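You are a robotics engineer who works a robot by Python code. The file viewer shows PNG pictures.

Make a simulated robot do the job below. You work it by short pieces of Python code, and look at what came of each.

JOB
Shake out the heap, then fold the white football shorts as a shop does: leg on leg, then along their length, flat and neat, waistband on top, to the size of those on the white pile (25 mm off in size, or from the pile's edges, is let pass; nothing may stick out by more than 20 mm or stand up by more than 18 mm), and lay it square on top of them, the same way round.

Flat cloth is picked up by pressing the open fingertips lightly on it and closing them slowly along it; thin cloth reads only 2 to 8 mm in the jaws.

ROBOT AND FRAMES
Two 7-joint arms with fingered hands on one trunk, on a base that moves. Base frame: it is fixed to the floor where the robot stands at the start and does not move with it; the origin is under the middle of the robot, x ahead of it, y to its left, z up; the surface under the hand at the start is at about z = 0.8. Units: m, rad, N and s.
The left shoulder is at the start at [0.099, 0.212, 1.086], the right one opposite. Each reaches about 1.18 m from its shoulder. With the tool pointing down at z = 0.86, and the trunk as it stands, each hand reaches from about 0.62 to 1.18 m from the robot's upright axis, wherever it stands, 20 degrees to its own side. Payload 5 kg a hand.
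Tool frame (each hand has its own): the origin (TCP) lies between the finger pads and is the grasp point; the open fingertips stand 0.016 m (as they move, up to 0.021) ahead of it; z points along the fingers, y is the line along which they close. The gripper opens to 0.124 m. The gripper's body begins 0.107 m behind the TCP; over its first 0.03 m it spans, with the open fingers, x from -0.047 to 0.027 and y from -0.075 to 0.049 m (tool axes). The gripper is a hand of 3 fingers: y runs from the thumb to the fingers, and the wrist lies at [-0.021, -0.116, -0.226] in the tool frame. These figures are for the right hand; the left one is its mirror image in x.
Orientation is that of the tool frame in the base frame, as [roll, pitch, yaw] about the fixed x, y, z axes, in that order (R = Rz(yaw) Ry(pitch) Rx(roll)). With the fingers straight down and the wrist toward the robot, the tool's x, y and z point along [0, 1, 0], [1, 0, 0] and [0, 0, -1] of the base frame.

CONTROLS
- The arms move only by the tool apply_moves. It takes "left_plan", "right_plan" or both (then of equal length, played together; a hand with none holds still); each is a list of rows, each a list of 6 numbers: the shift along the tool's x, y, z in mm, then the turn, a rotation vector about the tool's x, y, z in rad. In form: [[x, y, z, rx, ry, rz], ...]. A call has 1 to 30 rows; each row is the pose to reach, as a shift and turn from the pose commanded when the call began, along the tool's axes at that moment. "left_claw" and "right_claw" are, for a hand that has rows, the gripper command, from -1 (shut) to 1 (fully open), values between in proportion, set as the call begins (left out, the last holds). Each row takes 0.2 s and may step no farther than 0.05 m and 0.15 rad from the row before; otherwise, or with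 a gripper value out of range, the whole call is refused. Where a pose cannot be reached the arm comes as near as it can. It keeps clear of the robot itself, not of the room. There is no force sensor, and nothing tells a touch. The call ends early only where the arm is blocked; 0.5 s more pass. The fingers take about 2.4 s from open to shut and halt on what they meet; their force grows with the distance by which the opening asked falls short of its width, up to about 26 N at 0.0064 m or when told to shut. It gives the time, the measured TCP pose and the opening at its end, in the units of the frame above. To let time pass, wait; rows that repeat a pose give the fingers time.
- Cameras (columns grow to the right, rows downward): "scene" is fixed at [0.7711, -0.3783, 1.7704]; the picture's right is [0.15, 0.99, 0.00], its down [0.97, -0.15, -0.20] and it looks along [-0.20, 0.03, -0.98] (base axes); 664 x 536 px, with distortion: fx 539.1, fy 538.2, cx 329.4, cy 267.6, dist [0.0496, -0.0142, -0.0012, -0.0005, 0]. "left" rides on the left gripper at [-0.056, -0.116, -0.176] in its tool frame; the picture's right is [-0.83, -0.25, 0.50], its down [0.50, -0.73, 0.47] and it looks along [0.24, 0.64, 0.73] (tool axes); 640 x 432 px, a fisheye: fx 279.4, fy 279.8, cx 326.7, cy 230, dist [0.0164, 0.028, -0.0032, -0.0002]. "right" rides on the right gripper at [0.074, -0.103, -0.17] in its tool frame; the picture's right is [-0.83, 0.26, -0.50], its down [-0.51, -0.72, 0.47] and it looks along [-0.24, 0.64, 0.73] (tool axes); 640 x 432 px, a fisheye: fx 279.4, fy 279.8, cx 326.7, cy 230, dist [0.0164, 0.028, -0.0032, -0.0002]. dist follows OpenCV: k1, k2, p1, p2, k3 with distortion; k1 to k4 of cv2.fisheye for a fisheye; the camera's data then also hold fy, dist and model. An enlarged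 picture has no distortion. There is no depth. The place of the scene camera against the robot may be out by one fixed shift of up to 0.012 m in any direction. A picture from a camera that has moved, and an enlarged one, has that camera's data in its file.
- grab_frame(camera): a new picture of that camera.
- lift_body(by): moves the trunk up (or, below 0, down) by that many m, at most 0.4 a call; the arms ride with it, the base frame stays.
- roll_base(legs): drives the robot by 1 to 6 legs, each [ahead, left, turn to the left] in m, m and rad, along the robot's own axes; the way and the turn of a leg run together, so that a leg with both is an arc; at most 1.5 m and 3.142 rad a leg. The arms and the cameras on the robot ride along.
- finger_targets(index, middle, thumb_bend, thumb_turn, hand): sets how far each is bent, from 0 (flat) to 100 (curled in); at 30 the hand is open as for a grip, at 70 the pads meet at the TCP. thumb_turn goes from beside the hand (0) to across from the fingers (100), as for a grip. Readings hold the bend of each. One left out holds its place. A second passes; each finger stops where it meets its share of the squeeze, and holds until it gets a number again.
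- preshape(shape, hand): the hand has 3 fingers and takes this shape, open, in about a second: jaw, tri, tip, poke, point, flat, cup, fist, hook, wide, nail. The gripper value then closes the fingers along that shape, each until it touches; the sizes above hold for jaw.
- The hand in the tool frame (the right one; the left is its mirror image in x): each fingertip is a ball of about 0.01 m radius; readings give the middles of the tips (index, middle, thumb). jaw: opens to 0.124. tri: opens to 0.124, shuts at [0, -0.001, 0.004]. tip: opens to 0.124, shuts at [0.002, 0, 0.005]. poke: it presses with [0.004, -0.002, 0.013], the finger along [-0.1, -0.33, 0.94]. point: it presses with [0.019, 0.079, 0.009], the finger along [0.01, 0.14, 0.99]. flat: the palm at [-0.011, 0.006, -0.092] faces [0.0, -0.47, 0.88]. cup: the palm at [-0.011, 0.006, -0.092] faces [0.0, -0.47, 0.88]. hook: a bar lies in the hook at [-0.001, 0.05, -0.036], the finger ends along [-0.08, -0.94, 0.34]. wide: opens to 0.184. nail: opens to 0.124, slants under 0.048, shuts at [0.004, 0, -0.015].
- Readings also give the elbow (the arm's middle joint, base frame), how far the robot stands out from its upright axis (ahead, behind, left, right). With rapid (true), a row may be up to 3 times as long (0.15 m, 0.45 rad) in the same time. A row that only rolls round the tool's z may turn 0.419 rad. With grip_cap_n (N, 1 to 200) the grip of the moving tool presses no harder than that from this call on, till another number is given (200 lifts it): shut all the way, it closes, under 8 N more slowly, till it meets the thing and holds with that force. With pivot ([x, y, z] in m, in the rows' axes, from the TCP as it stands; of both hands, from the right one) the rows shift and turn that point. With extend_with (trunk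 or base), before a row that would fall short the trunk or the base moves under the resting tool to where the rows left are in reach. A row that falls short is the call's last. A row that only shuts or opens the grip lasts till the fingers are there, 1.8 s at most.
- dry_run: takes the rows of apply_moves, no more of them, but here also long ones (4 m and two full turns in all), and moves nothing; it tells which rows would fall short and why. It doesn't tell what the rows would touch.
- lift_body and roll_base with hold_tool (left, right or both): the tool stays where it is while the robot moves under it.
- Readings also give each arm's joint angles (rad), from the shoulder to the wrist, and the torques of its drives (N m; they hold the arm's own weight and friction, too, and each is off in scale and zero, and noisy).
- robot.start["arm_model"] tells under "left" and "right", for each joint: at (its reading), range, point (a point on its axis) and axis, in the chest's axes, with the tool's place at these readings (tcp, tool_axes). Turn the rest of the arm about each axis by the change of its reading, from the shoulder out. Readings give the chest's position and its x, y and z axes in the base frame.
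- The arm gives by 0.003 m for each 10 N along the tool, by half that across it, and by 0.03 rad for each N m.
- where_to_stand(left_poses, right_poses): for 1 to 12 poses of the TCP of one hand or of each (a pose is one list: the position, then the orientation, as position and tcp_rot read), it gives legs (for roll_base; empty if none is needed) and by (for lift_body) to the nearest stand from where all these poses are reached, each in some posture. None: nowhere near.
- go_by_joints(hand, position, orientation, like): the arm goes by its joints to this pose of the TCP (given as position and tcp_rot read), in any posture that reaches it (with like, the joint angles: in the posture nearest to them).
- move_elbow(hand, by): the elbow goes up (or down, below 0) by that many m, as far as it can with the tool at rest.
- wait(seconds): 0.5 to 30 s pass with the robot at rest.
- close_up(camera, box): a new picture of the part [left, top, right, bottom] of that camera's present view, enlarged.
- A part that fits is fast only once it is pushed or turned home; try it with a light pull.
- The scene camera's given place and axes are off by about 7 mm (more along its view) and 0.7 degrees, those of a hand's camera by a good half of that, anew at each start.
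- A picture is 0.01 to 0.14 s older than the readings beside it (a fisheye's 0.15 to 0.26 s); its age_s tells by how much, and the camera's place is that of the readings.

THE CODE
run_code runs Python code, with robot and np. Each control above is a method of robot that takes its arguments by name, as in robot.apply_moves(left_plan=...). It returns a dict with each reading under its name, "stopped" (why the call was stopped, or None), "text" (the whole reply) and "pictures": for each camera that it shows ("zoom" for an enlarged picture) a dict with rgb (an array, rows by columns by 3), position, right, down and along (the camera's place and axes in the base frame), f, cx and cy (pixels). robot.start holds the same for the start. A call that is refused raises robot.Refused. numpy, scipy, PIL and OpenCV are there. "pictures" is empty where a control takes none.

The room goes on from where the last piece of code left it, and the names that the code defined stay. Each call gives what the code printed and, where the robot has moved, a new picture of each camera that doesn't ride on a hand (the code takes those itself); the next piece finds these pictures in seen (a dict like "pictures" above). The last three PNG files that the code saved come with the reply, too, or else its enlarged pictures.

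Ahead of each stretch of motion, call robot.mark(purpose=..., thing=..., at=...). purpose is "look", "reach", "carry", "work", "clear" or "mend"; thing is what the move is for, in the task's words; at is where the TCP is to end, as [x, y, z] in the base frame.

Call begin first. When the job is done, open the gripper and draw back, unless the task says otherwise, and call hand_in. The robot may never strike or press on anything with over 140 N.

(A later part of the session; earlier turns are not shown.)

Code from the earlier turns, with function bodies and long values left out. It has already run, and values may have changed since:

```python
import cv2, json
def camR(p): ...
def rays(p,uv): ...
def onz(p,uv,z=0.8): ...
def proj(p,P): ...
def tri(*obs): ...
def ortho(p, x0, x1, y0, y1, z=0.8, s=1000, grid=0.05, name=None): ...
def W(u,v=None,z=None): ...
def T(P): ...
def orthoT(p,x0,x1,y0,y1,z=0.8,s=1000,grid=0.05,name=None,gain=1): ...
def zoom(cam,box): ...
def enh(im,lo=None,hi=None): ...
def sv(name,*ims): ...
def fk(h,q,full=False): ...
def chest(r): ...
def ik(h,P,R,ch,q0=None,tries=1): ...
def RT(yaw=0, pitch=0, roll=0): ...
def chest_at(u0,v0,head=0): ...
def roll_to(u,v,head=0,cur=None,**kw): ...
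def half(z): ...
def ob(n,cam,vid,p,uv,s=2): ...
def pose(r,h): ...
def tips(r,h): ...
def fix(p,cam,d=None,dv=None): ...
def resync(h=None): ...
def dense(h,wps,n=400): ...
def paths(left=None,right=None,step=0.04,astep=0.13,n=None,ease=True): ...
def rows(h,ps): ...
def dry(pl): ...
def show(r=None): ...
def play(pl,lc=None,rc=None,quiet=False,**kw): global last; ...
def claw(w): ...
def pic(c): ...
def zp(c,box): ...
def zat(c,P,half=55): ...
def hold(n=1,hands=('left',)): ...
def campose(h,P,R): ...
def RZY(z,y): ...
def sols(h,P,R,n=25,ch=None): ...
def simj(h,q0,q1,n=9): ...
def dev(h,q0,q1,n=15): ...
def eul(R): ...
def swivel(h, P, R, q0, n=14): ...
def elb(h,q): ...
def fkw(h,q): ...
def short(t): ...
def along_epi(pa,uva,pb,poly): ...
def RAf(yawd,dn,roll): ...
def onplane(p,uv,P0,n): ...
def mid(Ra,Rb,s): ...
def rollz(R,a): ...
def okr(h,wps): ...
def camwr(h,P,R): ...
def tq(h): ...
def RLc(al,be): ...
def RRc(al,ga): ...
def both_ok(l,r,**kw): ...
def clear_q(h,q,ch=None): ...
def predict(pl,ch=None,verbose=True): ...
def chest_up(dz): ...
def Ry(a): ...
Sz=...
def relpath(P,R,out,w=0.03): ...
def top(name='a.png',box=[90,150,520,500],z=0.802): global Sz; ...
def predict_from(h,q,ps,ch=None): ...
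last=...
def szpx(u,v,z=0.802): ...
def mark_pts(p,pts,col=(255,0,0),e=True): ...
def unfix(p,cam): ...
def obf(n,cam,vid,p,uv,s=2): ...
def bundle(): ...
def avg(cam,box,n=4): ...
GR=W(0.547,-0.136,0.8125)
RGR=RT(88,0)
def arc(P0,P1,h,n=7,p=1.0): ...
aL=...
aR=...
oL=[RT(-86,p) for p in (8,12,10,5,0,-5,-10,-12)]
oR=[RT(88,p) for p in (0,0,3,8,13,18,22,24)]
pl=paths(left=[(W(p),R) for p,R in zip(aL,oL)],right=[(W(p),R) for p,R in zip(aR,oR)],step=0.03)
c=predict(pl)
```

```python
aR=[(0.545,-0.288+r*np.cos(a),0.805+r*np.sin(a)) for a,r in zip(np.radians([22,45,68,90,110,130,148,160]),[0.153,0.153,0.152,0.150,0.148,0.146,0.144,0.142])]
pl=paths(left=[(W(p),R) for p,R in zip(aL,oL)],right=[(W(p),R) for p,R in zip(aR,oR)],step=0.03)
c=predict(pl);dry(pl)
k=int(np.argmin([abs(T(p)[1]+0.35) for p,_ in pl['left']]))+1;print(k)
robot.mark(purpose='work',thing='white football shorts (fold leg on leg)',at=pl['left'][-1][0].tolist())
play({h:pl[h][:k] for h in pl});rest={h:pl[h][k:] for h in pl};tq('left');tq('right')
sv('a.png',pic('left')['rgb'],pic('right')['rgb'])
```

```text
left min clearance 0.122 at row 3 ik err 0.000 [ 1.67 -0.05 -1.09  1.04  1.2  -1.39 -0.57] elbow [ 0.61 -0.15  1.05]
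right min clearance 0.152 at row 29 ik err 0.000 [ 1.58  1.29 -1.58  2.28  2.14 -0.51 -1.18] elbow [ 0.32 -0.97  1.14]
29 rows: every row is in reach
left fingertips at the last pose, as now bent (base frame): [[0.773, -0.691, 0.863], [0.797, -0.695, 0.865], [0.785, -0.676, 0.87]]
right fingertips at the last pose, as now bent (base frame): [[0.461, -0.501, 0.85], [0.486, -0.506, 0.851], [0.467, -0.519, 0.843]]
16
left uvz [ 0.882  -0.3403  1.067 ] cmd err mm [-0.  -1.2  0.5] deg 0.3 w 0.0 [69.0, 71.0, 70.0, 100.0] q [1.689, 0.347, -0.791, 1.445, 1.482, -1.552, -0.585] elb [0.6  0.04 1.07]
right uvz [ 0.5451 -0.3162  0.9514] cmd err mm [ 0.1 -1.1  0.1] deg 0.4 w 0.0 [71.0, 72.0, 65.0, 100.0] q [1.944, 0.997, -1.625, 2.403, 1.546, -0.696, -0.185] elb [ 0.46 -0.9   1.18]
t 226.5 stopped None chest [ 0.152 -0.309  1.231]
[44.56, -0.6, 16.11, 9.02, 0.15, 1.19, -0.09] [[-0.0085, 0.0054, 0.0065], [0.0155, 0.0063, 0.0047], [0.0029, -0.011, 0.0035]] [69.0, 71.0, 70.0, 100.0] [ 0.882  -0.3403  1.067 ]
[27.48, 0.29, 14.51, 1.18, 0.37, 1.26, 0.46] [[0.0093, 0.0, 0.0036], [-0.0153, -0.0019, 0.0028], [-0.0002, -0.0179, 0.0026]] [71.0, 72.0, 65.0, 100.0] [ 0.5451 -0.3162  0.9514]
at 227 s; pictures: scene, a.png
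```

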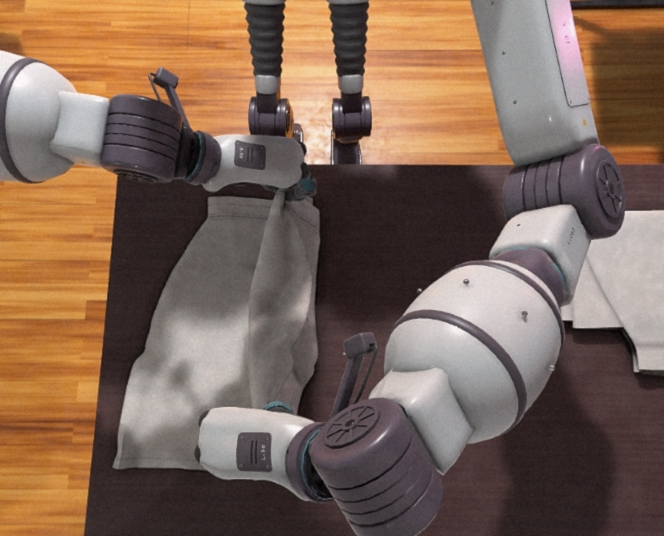

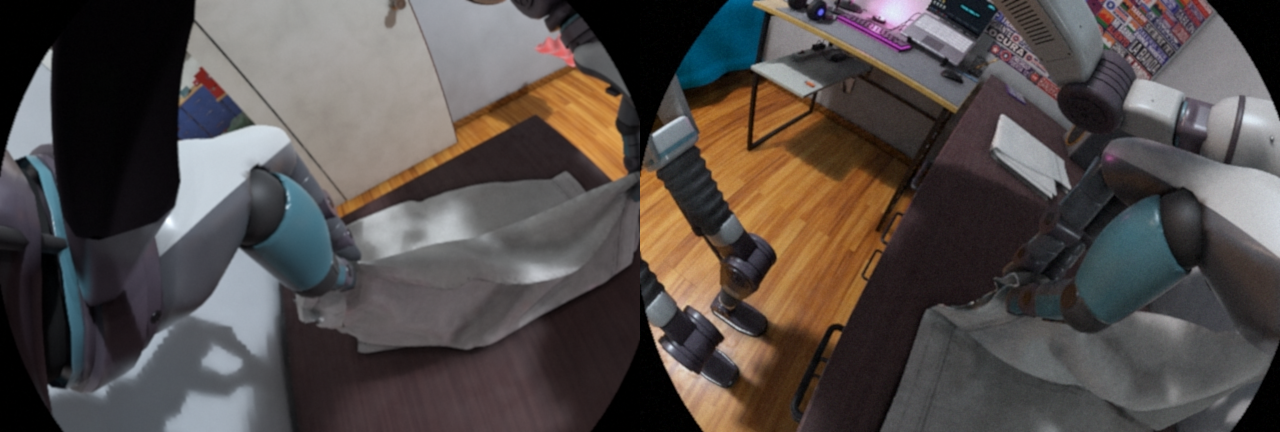

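```python
play(rest);tq('left');tq('right')
top();sv('b.png',pic('left')['rgb'],pic('right')['rgb'])
```

```text
left uvz [ 0.8821 -0.5527  0.87  ] cmd err mm [ 0.1  0.  -0.4] deg 0.3 w 0.0 [69.0, 71.0, 70.0, 100.0] q [1.738, -0.023, -1.216, 1.044, 1.326, -1.318, -0.545] elb [ 0.62 -0.14  1.08]
right uvz [ 0.545  -0.4217  0.854 ] cmd err mm [-0.  -0.2  0.4] deg 0.2 w 0.0 [71.0, 72.0, 65.0, 100.0] q [1.574, 1.29, -1.564, 2.279, 2.138, -0.513, -1.176] elb [ 0.32 -0.97  1.14]
t 232.2 stopped None chest [ 0.152 -0.309  1.23 ]
[45.49, -6.31, 16.06, 9.04, -0.02, 0.69, -0.16] [[-0.0093, 0.0045, 0.0064], [0.0155, 0.0063, 0.0047], [0.0029, -0.011, 0.0035]] [69.0, 71.0, 70.0, 100.0] [ 0.8821 -0.5527  0.87  ]
[21.14, 9.89, 13.25, 5.32, 0.93, 0.56, 0.47] [[0.0087, 0.0024, 0.0035], [-0.0153, -0.0014, 0.0036], [-0.0002, -0.0169, 0.0029]] [71.0, 72.0, 65.0, 100.0] [ 0.545  -0.4217  0.854 ]
at 232 s; pictures: scene, a.png, b.png
```

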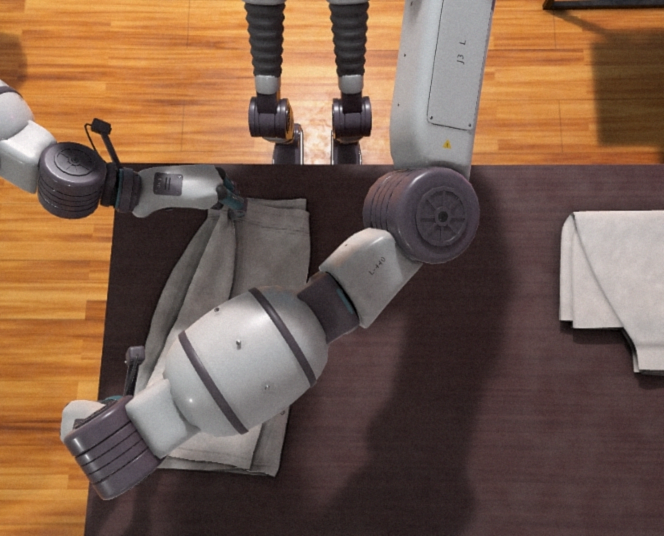

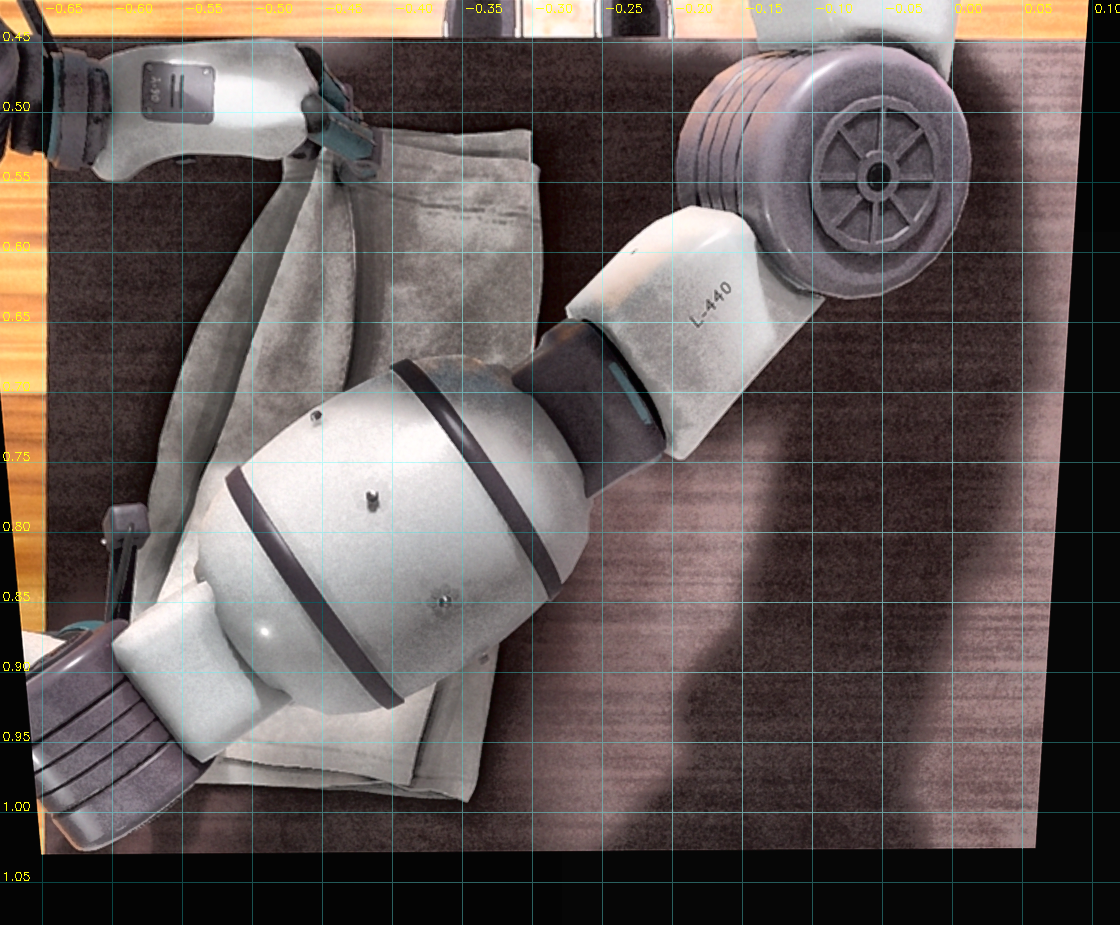

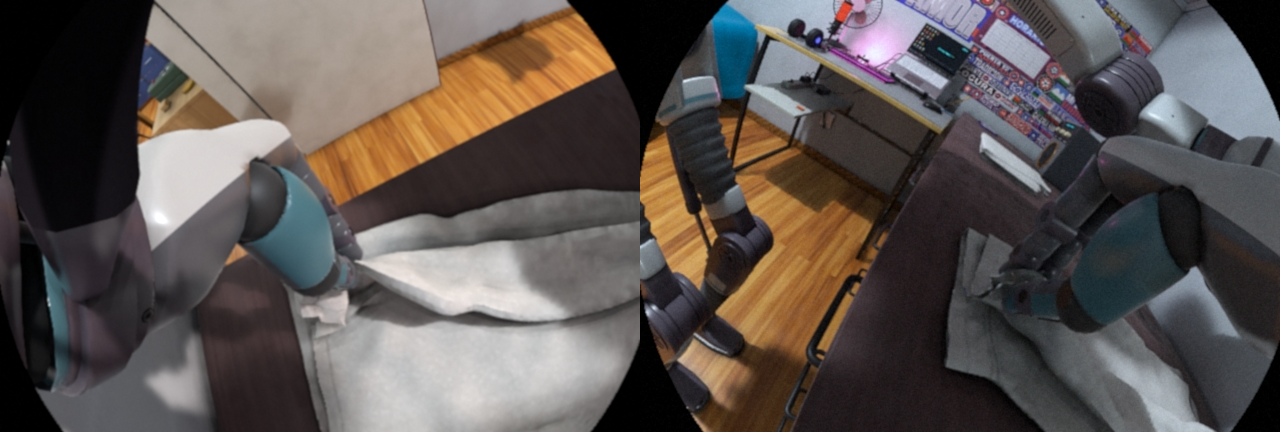

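```python
a=zp('scene',[190,180,340,300]);b=zp('right',[280,200,480,400]);c=zp('left',[270,180,640,432]);d=zp('left',[280,270,380,370])
sv('a.png',enh(a['rgb']),enh(b['rgb']));sv('b.png',enh(c['rgb']),enh(d['rgb']))
Ln=pic('left');sv('c.png',enh(orthoT(Ln,0.55,1.05,-0.68,-0.30,z=0.806,s=1600)))
for p in (-25,-35,-45):
    pl=paths(left=[(W(0.90,-0.555,0.86),RT(-86,p))],right=[(W(0.54,-0.42,0.85),RT(88,45))],step=0.02,astep=0.1);predict(pl);dry(pl)
```

```text
left min clearance 0.216 at row 1 ik err 0.000 [ 1.82 -0.19 -1.3   0.76  1.29 -1.43 -0.61] elbow [ 0.62 -0.22  1.11]
right min clearance 0.067 at row 5 ik err 0.000 [ 1.12  1.29 -1.24  2.15  2.83 -0.63 -1.96] elbow [ 0.28 -0.97  1.09]
5 rows: every row is in reach
left fingertips at the last pose, as now bent (base frame): [[0.79, -0.694, 0.853], [0.814, -0.697, 0.854], [0.803, -0.681, 0.862]]
right fingertips at the last pose, as now bent (base frame): [[0.457, -0.495, 0.849], [0.48, -0.502, 0.847], [0.463, -0.511, 0.836]]
left min clearance 0.221 at row 1 ik err 0.000 [ 1.87 -0.33 -1.36  0.53  1.26 -1.51 -0.66] elbow [ 0.6  -0.28  1.14]
right min clearance 0.067 at row 5 ik err 0.000 [ 1.12  1.29 -1.24  2.15  2.83 -0.63 -1.96] elbow [ 0.28 -0.97  1.09]
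5 rows: every row is in reach
left fingertips at the last pose, as now bent (base frame): [[0.791, -0.692, 0.852], [0.814, -0.696, 0.853], [0.803, -0.682, 0.864]]
right fingertips at the last pose, as now bent (base frame): [[0.457, -0.495, 0.849], [0.48, -0.502, 0.847], [0.463, -0.511, 0.836]]
left min clearance 0.220 at row 1 ik err 0.016 [ 1.92 -0.37 -1.57  0.49  1.37 -1.52 -0.63] elbow [ 0.6  -0.3   1.15]
right min clearance 0.067 at row 7 ik err 0.000 [ 1.12  1.29 -1.23  2.15  2.83 -0.63 -1.95] elbow [ 0.28 -0.97  1.09]
7 rows: left hand would fall short: row 7 (row 7: joint 2 at its end (1 is at the shoulder); short by 0.004 m and 0.087 rad; the last pose is in reach with the trunk moved by -0.1 m; with extend_with the robot looks for a place from which the rows are in reach)
left fingertips at the last pose, as now bent (base frame): [[0.791, -0.691, 0.852], [0.814, -0.695, 0.853], [0.802, -0.683, 0.866]]
right fingertips at the last pose, as now bent (base frame): [[0.457, -0.495, 0.849], [0.48, -0.502, 0.847], [0.463, -0.511, 0.836]]
at 232 s; pictures: scene, a.png, b.png, c.png
```

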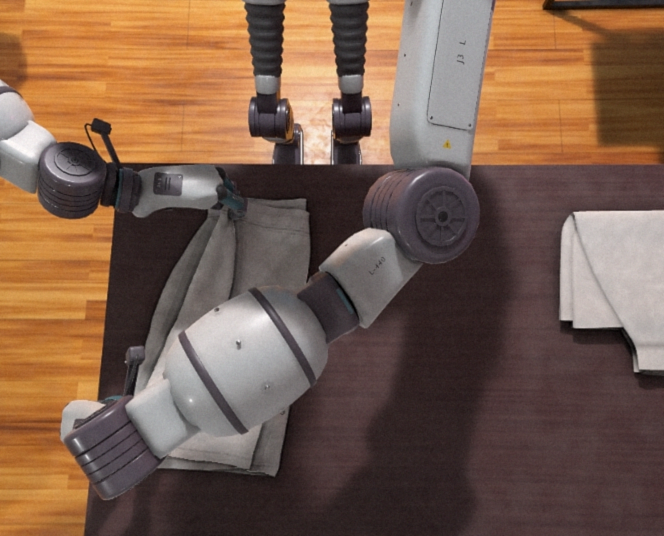

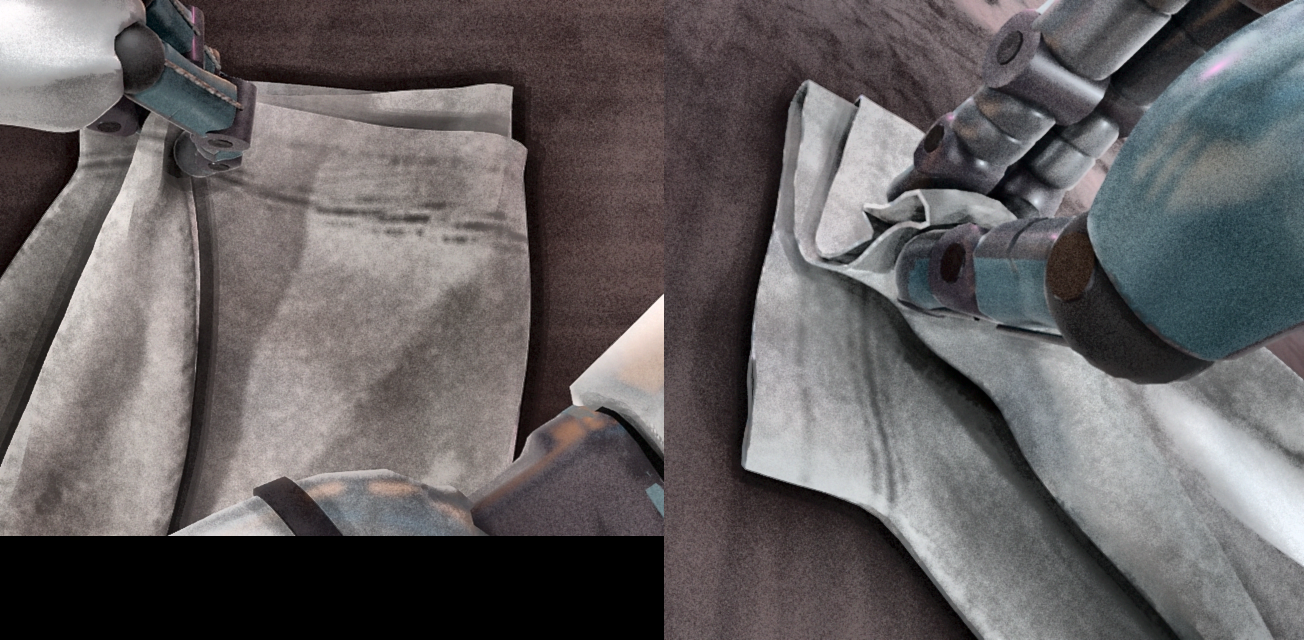

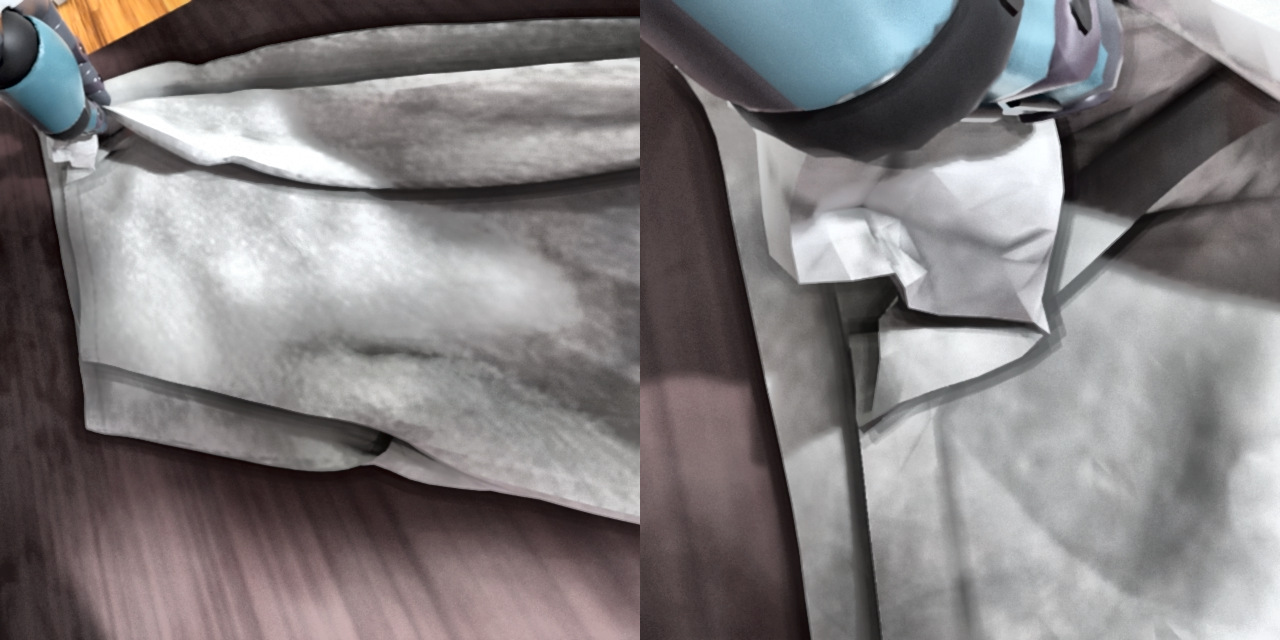

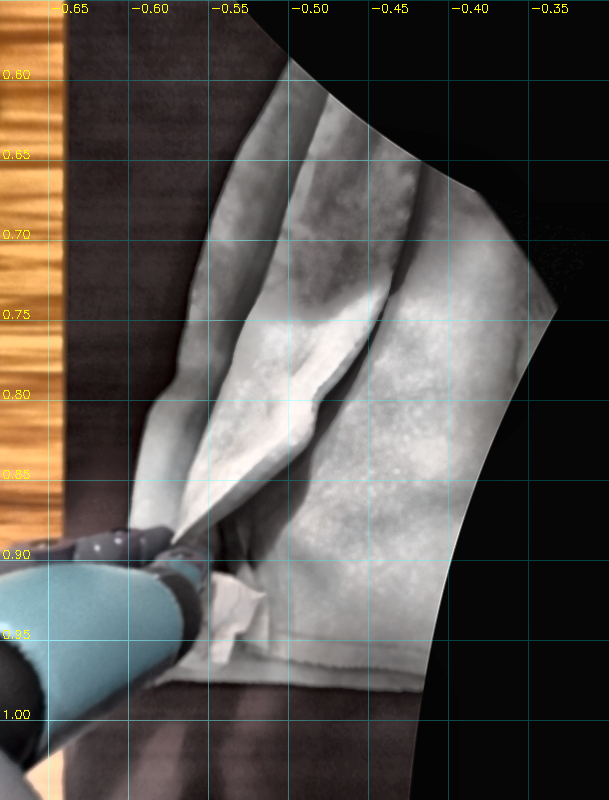

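```python
pl=paths(left=[(W(0.895,-0.545,0.868),RT(-86,-36))],right=[(W(0.542,-0.415,0.853),RT(88,44))],step=0.02,astep=0.13);c=predict(pl);dry(pl)
robot.mark(purpose='work',thing='white football shorts (fold leg on leg)',at=pl['left'][-1][0].tolist())
play(pl);tq('left');tq('right')
sv('b.png',pic('left')['rgb'],pic('right')['rgb'])
```

```text
left min clearance 0.224 at row 1 ik err 0.000 [ 1.87 -0.29 -1.37  0.61  1.26 -1.54 -0.62] elbow [ 0.61 -0.26  1.14]
right min clearance 0.074 at row 4 ik err 0.000 [ 1.18  1.29 -1.29  2.16  2.82 -0.6  -1.93] elbow [ 0.29 -0.97  1.1 ]
4 rows: every row is in reach
left fingertips at the last pose, as now bent (base frame): [[0.787, -0.681, 0.86], [0.811, -0.685, 0.861], [0.799, -0.671, 0.872]]
right fingertips at the last pose, as now bent (base frame): [[0.46, -0.491, 0.852], [0.483, -0.498, 0.85], [0.466, -0.507, 0.839]]
left uvz [ 0.8955 -0.5446  0.8674] cmd err mm [ 0.5  0.4 -0.6] deg 0.3 w 0.0 [69.0, 71.0, 70.0, 100.0] q [1.909, -0.286, -1.491, 0.602, 1.389, -1.503, -0.616] elb [ 0.61 -0.26  1.15]
right uvz [ 0.5428 -0.4145  0.8535] cmd err mm [0.8 0.5 0.5] deg 0.3 w 0.0 [71.0, 72.0, 66.0, 100.0] q [1.152, 1.281, -1.25, 2.164, 2.787, -0.606, -1.901] elb [ 0.29 -0.97  1.09]
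t 233.8 stopped None chest [ 0.152 -0.309  1.229]
[45.18, -4.46, 11.53, 4.52, -0.51, 0.11, -0.19] [[-0.0093, 0.0045, 0.0064], [0.0155, 0.0063, 0.0047], [0.0029, -0.011, 0.0035]] [69.0, 71.0, 70.0, 100.0] [ 0.8955 -0.5446  0.8674]
[19.31, 18.92, 13.32, 7.32, 1.21, -0.85, 0.5] [[0.0094, 0.0022, 0.0051], [-0.0153, -0.0014, 0.0036], [-0.0002, -0.0162, 0.0022]] [71.0, 72.0, 66.0, 100.0] [ 0.5428 -0.4145  0.8535]
at 234 s; pictures: scene, b.png
```

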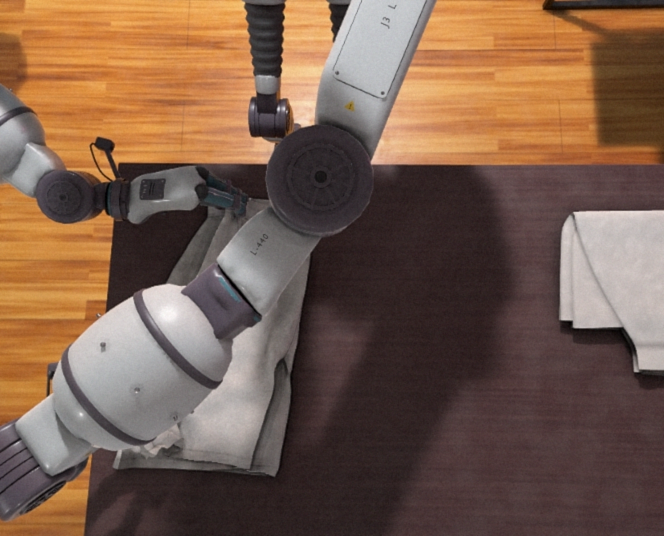

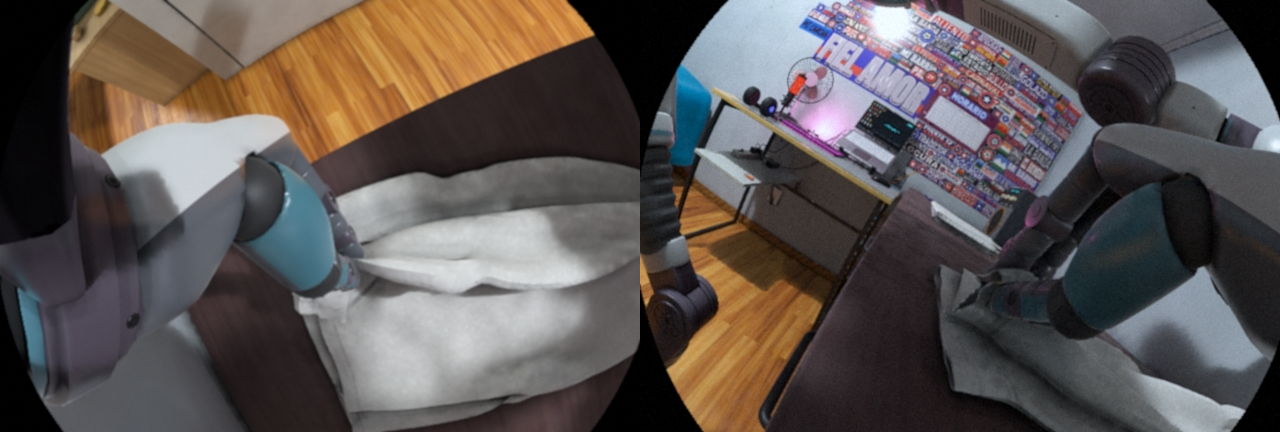

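```python
def cl_(a,r,u): return W(u,-0.29+r*np.cos(np.radians(a)),0.80+r*np.sin(np.radians(a)))
def cr_(a,r,u=0.540): return W(u,-0.288+r*np.cos(np.radians(a)),0.805+r*np.sin(np.radians(a)))
wl=[(cl_(140,0.258,0.90),RT(-86,-25)),(cl_(112,0.258,0.908),RT(-86,-15))]
wr=[(cr_(143,0.138),RT(88,35)),(cr_(122,0.140),RT(88,28))]
up=paths(left=wl,right=wr,step=0.035);predict(up);dry(up)
print([round(float(np.linalg.norm(a[0]-b[0])),3) for a,b in zip(up['left'],up['right'])])
robot.mark(purpose='mend',thing='left leg of the shorts (align on the right leg)',at=cl_(172,0.252,0.908).tolist())
play(up,quiet=True);tq('left');tq('right')
sv('a.png',pic('left')['rgb'],pic('right')['rgb'])
wl=[(cl_(135,0.252,0.908),RT(-86,-15)),(cl_(155,0.25,0.908),RT(-86,-18)),(cl_(171,0.252,0.908),RT(-86,-20))]
wr=[(cr_(138,0.137),RT(88,30)),(cr_(152,0.136),RT(88,30)),(cr_(166,0.136),RT(88,30))]
pl=paths(left=wl,right=wr,step=0.03);predict(pl);dry(pl)
play(pl);top('b.png');sv('c.png',pic('left')['rgb'],enh(zp('left',[270,180,640,432])['rgb']))
```

```text
left min clearance 0.269 at row 1 ik err 0.000 [ 1.96  0.25 -1.22  1.22  1.56 -1.51 -0.56] elbow [ 0.64 -0.01  1.18]
right min clearance 0.088 at row 1 ik err 0.000 [ 1.65  1.23 -1.52  2.37  2.05 -0.46 -0.93] elbow [ 0.35 -0.96  1.14]
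8 rows: every row is in reach
left fingertips at the last pose, as now bent (base frame): [[0.825, -0.53, 1.032], [0.849, -0.534, 1.034], [0.837, -0.516, 1.039]]
right fingertips at the last pose, as now bent (base frame): [[0.467, -0.439, 0.921], [0.49, -0.446, 0.92], [0.472, -0.457, 0.914]]
[0.376, 0.377, 0.378, 0.379, 0.381, 0.383, 0.385, 0.386]
[47.3, -1.02, 19.28, 4.63, -0.22, 0.87, -0.28] [[-0.0093, 0.0045, 0.0064], [0.0155, 0.0063, 0.0047], [0.0029, -0.011, 0.0035]] [69.0, 71.0, 70.0, 100.0] [ 0.9081 -0.3851  1.039 ]
[21.56, 8.97, 13.61, 5.34, 1.06, 0.73, 0.52] [[0.0094, 0.0022, 0.0051], [-0.0153, -0.0014, 0.0036], [-0.0002, -0.0162, 0.0022]] [71.0, 72.0, 66.0, 100.0] [ 0.5399 -0.3619  0.9239]
left min clearance 0.221 at row 11 ik err 0.000 [ 1.84 -0.1  -1.43  0.83  1.46 -1.29 -0.61] elbow [ 0.63 -0.18  1.12]
right min clearance 0.114 at row 11 ik err 0.000 [ 1.32  1.29 -1.37  2.24  2.32 -0.52 -1.42] elbow [ 0.3  -0.97  1.11]
11 rows: every row is in reach
left fingertips at the last pose, as now bent (base frame): [[0.801, -0.679, 0.832], [0.825, -0.683, 0.834], [0.813, -0.667, 0.84]]
right fingertips at the last pose, as now bent (base frame): [[0.457, -0.495, 0.835], [0.48, -0.503, 0.834], [0.463, -0.513, 0.827]]
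left uvz [ 0.9086 -0.5394  0.8393] cmd err mm [ 0.6 -0.5 -0.1] deg 0.3 w 0.0 [69.0, 71.0, 70.0, 100.0] q [1.862, -0.098, -1.485, 0.826, 1.52, -1.262, -0.613] elb [ 0.63 -0.18  1.13]
right uvz [ 0.5396 -0.4206  0.838 ] cmd err mm [-0.4 -0.7  0.1] deg 0.2 w 0.0 [71.0, 72.0, 66.0, 100.0] q [1.321, 1.292, -1.37, 2.238, 2.314, -0.518, -1.417] elb [ 0.3  -0.97  1.11]
t 241.2 stopped None chest [ 0.152 -0.31   1.23 ]
at 241 s; pictures: scene, a.png, b.png, c.png
```

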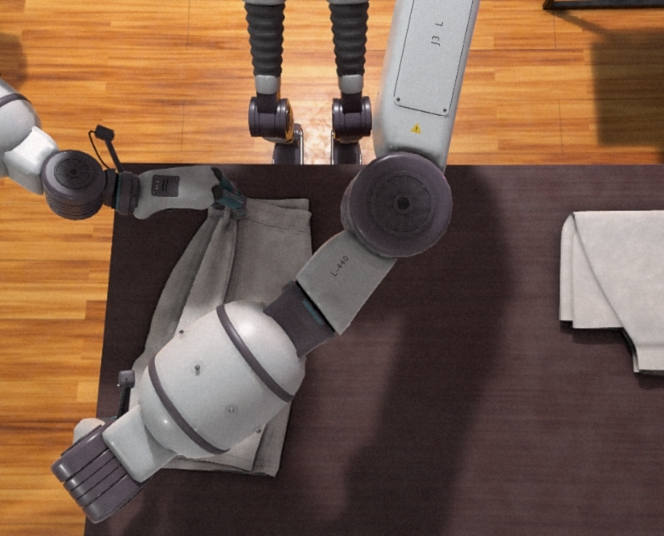

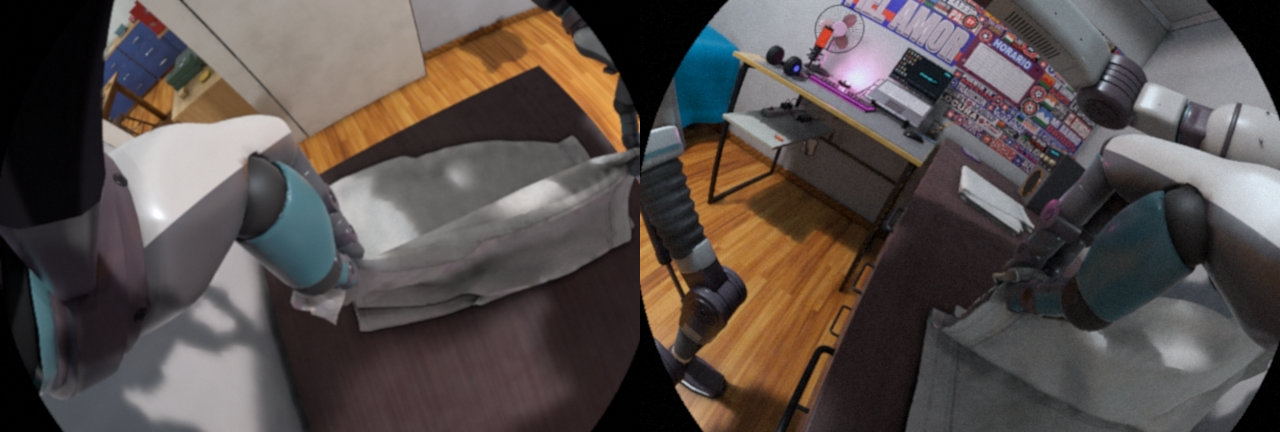

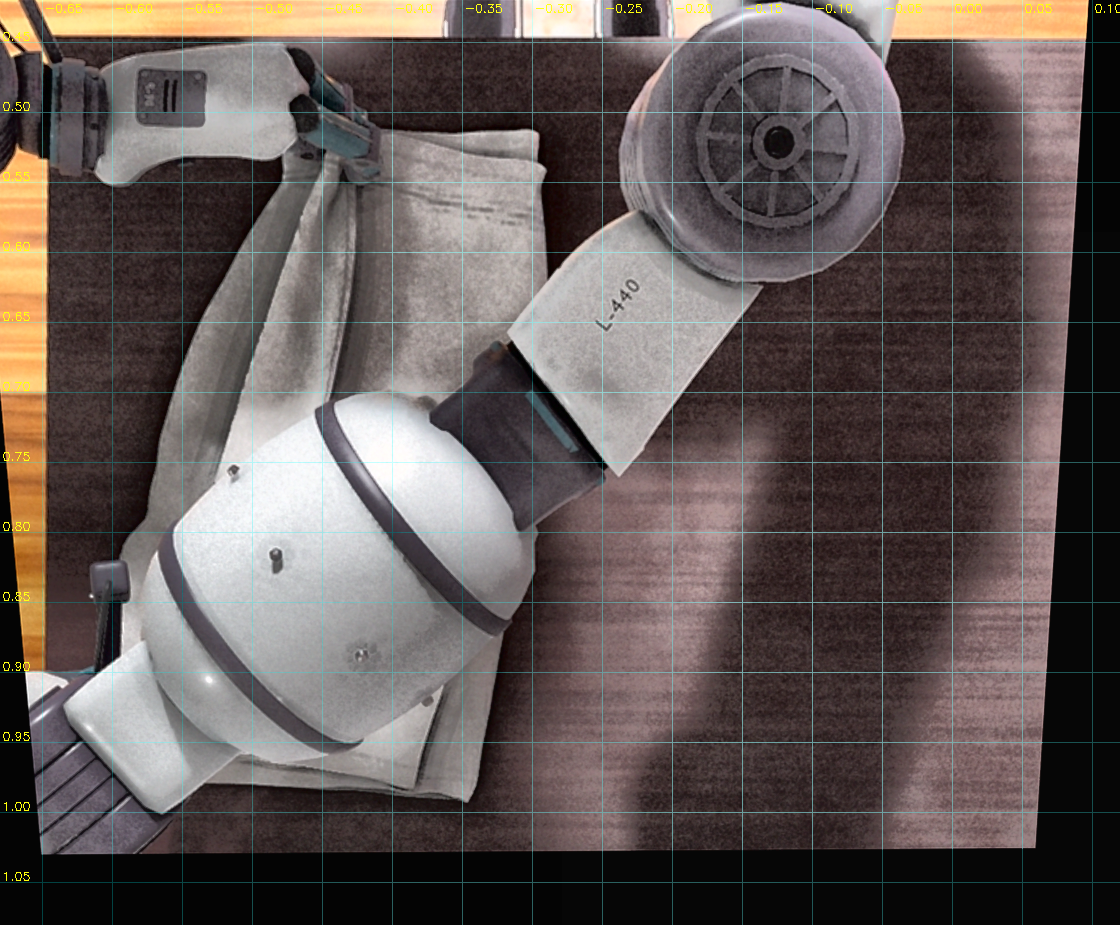

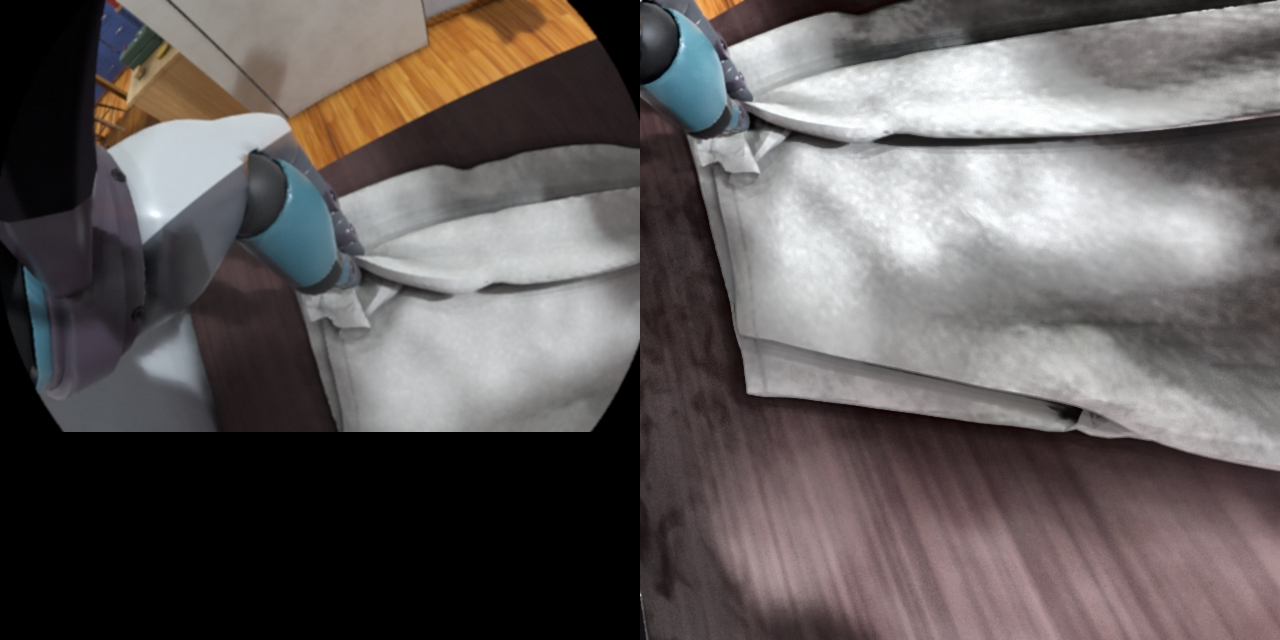

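```python
import inspect
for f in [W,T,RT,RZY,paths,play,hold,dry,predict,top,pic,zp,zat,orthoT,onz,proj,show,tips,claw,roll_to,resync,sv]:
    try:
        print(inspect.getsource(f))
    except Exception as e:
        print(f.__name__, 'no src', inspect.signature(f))
show()
top('t0')
pl_=pic('left'); pr_=pic('right')
sv('hands',pl_['rgb'],pr_['rgb'])
```

```text
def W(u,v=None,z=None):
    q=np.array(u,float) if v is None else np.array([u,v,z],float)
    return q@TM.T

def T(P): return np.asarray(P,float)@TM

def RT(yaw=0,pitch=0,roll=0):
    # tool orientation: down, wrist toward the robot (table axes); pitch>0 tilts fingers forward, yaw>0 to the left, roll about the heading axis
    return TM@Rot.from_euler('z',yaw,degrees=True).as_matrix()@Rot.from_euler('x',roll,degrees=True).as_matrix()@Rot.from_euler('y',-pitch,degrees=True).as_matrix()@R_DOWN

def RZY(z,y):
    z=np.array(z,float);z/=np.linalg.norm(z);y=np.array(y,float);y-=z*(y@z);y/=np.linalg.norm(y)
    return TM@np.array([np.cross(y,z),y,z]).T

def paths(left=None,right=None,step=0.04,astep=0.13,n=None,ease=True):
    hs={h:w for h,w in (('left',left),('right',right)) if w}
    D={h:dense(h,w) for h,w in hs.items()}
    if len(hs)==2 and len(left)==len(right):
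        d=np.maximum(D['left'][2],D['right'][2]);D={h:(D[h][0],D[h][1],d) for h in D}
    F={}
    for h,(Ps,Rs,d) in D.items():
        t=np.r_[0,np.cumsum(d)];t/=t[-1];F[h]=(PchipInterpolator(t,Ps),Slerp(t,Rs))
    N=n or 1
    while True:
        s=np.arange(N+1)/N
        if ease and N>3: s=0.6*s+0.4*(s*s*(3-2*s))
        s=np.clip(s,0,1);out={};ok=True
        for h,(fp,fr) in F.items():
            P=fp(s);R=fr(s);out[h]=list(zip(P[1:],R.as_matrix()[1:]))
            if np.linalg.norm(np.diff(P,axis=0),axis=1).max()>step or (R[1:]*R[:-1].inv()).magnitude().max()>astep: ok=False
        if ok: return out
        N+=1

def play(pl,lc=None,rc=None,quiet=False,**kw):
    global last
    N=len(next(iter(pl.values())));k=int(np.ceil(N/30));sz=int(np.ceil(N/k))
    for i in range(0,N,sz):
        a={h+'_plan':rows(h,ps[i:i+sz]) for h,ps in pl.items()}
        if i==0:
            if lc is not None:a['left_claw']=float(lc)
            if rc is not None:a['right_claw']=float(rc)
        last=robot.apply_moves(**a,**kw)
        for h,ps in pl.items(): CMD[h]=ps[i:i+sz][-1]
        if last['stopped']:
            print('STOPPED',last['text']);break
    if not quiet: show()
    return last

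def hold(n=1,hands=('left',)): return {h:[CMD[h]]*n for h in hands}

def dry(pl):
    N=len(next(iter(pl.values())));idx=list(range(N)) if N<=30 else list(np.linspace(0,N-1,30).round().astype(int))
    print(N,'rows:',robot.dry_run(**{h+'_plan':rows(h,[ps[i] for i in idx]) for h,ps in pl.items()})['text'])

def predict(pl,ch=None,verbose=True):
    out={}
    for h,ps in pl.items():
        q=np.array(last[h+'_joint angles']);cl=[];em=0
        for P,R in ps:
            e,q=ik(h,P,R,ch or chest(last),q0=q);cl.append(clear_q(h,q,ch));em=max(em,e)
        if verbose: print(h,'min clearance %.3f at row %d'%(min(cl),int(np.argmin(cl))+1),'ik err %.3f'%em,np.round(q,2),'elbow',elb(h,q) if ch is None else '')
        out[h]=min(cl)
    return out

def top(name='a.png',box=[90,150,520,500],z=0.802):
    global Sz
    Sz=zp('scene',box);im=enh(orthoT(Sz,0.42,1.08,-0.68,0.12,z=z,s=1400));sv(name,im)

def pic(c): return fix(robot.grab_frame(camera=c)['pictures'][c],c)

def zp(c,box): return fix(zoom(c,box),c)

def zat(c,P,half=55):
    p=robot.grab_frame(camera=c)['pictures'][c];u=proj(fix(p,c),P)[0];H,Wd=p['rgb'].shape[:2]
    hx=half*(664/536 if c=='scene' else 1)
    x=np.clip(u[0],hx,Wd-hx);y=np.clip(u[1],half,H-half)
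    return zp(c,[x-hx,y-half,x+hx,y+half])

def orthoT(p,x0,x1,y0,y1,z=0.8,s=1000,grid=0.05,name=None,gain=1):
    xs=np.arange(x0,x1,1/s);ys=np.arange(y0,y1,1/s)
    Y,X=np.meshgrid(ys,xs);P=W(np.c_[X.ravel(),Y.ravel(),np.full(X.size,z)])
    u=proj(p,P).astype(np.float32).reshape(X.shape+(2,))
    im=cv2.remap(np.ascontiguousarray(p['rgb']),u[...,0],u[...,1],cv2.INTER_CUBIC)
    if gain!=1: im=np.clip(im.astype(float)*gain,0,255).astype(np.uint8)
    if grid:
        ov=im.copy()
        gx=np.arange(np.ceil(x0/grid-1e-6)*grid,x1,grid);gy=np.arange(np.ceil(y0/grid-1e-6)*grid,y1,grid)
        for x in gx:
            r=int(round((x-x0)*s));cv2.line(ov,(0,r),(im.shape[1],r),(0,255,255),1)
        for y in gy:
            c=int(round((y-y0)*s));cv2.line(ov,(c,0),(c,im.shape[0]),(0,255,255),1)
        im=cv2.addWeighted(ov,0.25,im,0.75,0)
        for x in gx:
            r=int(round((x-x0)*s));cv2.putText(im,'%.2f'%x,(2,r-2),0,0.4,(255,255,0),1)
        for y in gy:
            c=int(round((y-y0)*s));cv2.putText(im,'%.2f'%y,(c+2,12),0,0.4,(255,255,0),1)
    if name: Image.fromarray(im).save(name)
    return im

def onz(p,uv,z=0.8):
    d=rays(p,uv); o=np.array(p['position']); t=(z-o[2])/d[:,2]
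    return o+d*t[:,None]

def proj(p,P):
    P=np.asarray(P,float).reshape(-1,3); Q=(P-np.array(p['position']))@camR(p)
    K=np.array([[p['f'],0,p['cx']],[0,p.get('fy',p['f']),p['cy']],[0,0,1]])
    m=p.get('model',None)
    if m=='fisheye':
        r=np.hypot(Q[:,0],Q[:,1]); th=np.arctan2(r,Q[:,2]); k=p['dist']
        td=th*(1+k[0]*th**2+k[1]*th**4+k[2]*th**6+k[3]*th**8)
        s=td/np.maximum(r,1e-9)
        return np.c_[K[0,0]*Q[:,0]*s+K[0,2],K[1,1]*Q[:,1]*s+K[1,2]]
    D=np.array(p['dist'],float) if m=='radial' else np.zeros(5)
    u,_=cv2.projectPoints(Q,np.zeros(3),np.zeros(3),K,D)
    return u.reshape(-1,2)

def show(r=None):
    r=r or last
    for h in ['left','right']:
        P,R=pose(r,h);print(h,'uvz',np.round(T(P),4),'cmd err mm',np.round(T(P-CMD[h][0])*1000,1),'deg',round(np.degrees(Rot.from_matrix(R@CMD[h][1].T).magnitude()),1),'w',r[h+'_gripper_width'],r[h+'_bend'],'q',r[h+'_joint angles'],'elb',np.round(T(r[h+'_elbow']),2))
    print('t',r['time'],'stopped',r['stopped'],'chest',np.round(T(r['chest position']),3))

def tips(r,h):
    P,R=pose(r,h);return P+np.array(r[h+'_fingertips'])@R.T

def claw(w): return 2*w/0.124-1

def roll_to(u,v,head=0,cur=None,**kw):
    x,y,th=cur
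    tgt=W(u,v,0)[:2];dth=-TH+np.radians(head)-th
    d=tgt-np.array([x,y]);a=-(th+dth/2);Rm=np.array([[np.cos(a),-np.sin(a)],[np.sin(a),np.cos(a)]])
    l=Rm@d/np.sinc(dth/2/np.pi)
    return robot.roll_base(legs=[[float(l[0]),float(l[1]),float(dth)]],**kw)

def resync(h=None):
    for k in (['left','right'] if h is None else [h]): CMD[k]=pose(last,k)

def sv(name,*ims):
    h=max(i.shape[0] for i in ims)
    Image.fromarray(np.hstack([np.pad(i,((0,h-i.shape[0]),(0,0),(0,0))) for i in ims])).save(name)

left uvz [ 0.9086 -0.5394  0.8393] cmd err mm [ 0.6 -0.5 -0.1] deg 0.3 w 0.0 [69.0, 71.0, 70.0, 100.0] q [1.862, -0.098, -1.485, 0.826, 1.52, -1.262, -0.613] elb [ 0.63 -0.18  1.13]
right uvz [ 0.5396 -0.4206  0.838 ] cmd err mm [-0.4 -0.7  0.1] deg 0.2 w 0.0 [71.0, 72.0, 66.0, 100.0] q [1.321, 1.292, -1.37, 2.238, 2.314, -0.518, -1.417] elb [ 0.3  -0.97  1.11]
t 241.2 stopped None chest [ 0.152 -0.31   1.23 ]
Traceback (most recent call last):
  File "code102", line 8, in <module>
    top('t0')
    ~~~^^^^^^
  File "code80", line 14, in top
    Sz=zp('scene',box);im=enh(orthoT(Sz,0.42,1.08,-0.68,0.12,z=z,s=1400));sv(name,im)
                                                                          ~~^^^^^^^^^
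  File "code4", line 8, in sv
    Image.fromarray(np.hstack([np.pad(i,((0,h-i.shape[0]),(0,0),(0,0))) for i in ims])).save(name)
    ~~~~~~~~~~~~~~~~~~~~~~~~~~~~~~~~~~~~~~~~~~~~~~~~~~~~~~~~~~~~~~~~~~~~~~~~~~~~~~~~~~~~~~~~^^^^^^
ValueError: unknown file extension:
at 241 s; pictures: 527_zoom.png
```

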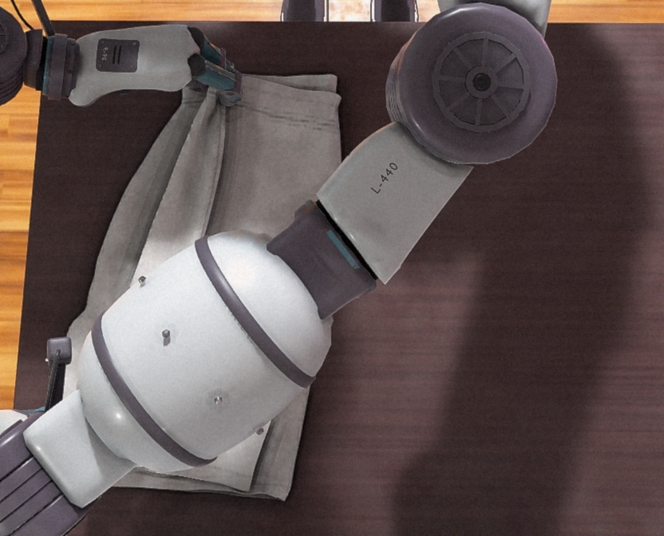

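```python
top('t0.png')
pl_=pic('left'); pr_=pic('right')
sv('hl.png',cv2.resize(enh(pl_['rgb']),None,fx=1.7,fy=1.7,interpolation=cv2.INTER_CUBIC))
sv('hr.png',cv2.resize(enh(pr_['rgb']),None,fx=1.7,fy=1.7,interpolation=cv2.INTER_CUBIC))
print(np.round(T(tips(last,'left')),3));print(np.round(T(tips(last,'right')),3))
```

```text
[[ 0.899 -0.542  0.832]
 [ 0.924 -0.543  0.833]
 [ 0.911 -0.528  0.84 ]]
[[ 0.53  -0.416  0.835]
 [ 0.555 -0.421  0.834]
 [ 0.539 -0.434  0.828]]
at 241 s; pictures: t0.png, hl.png, hr.png
```

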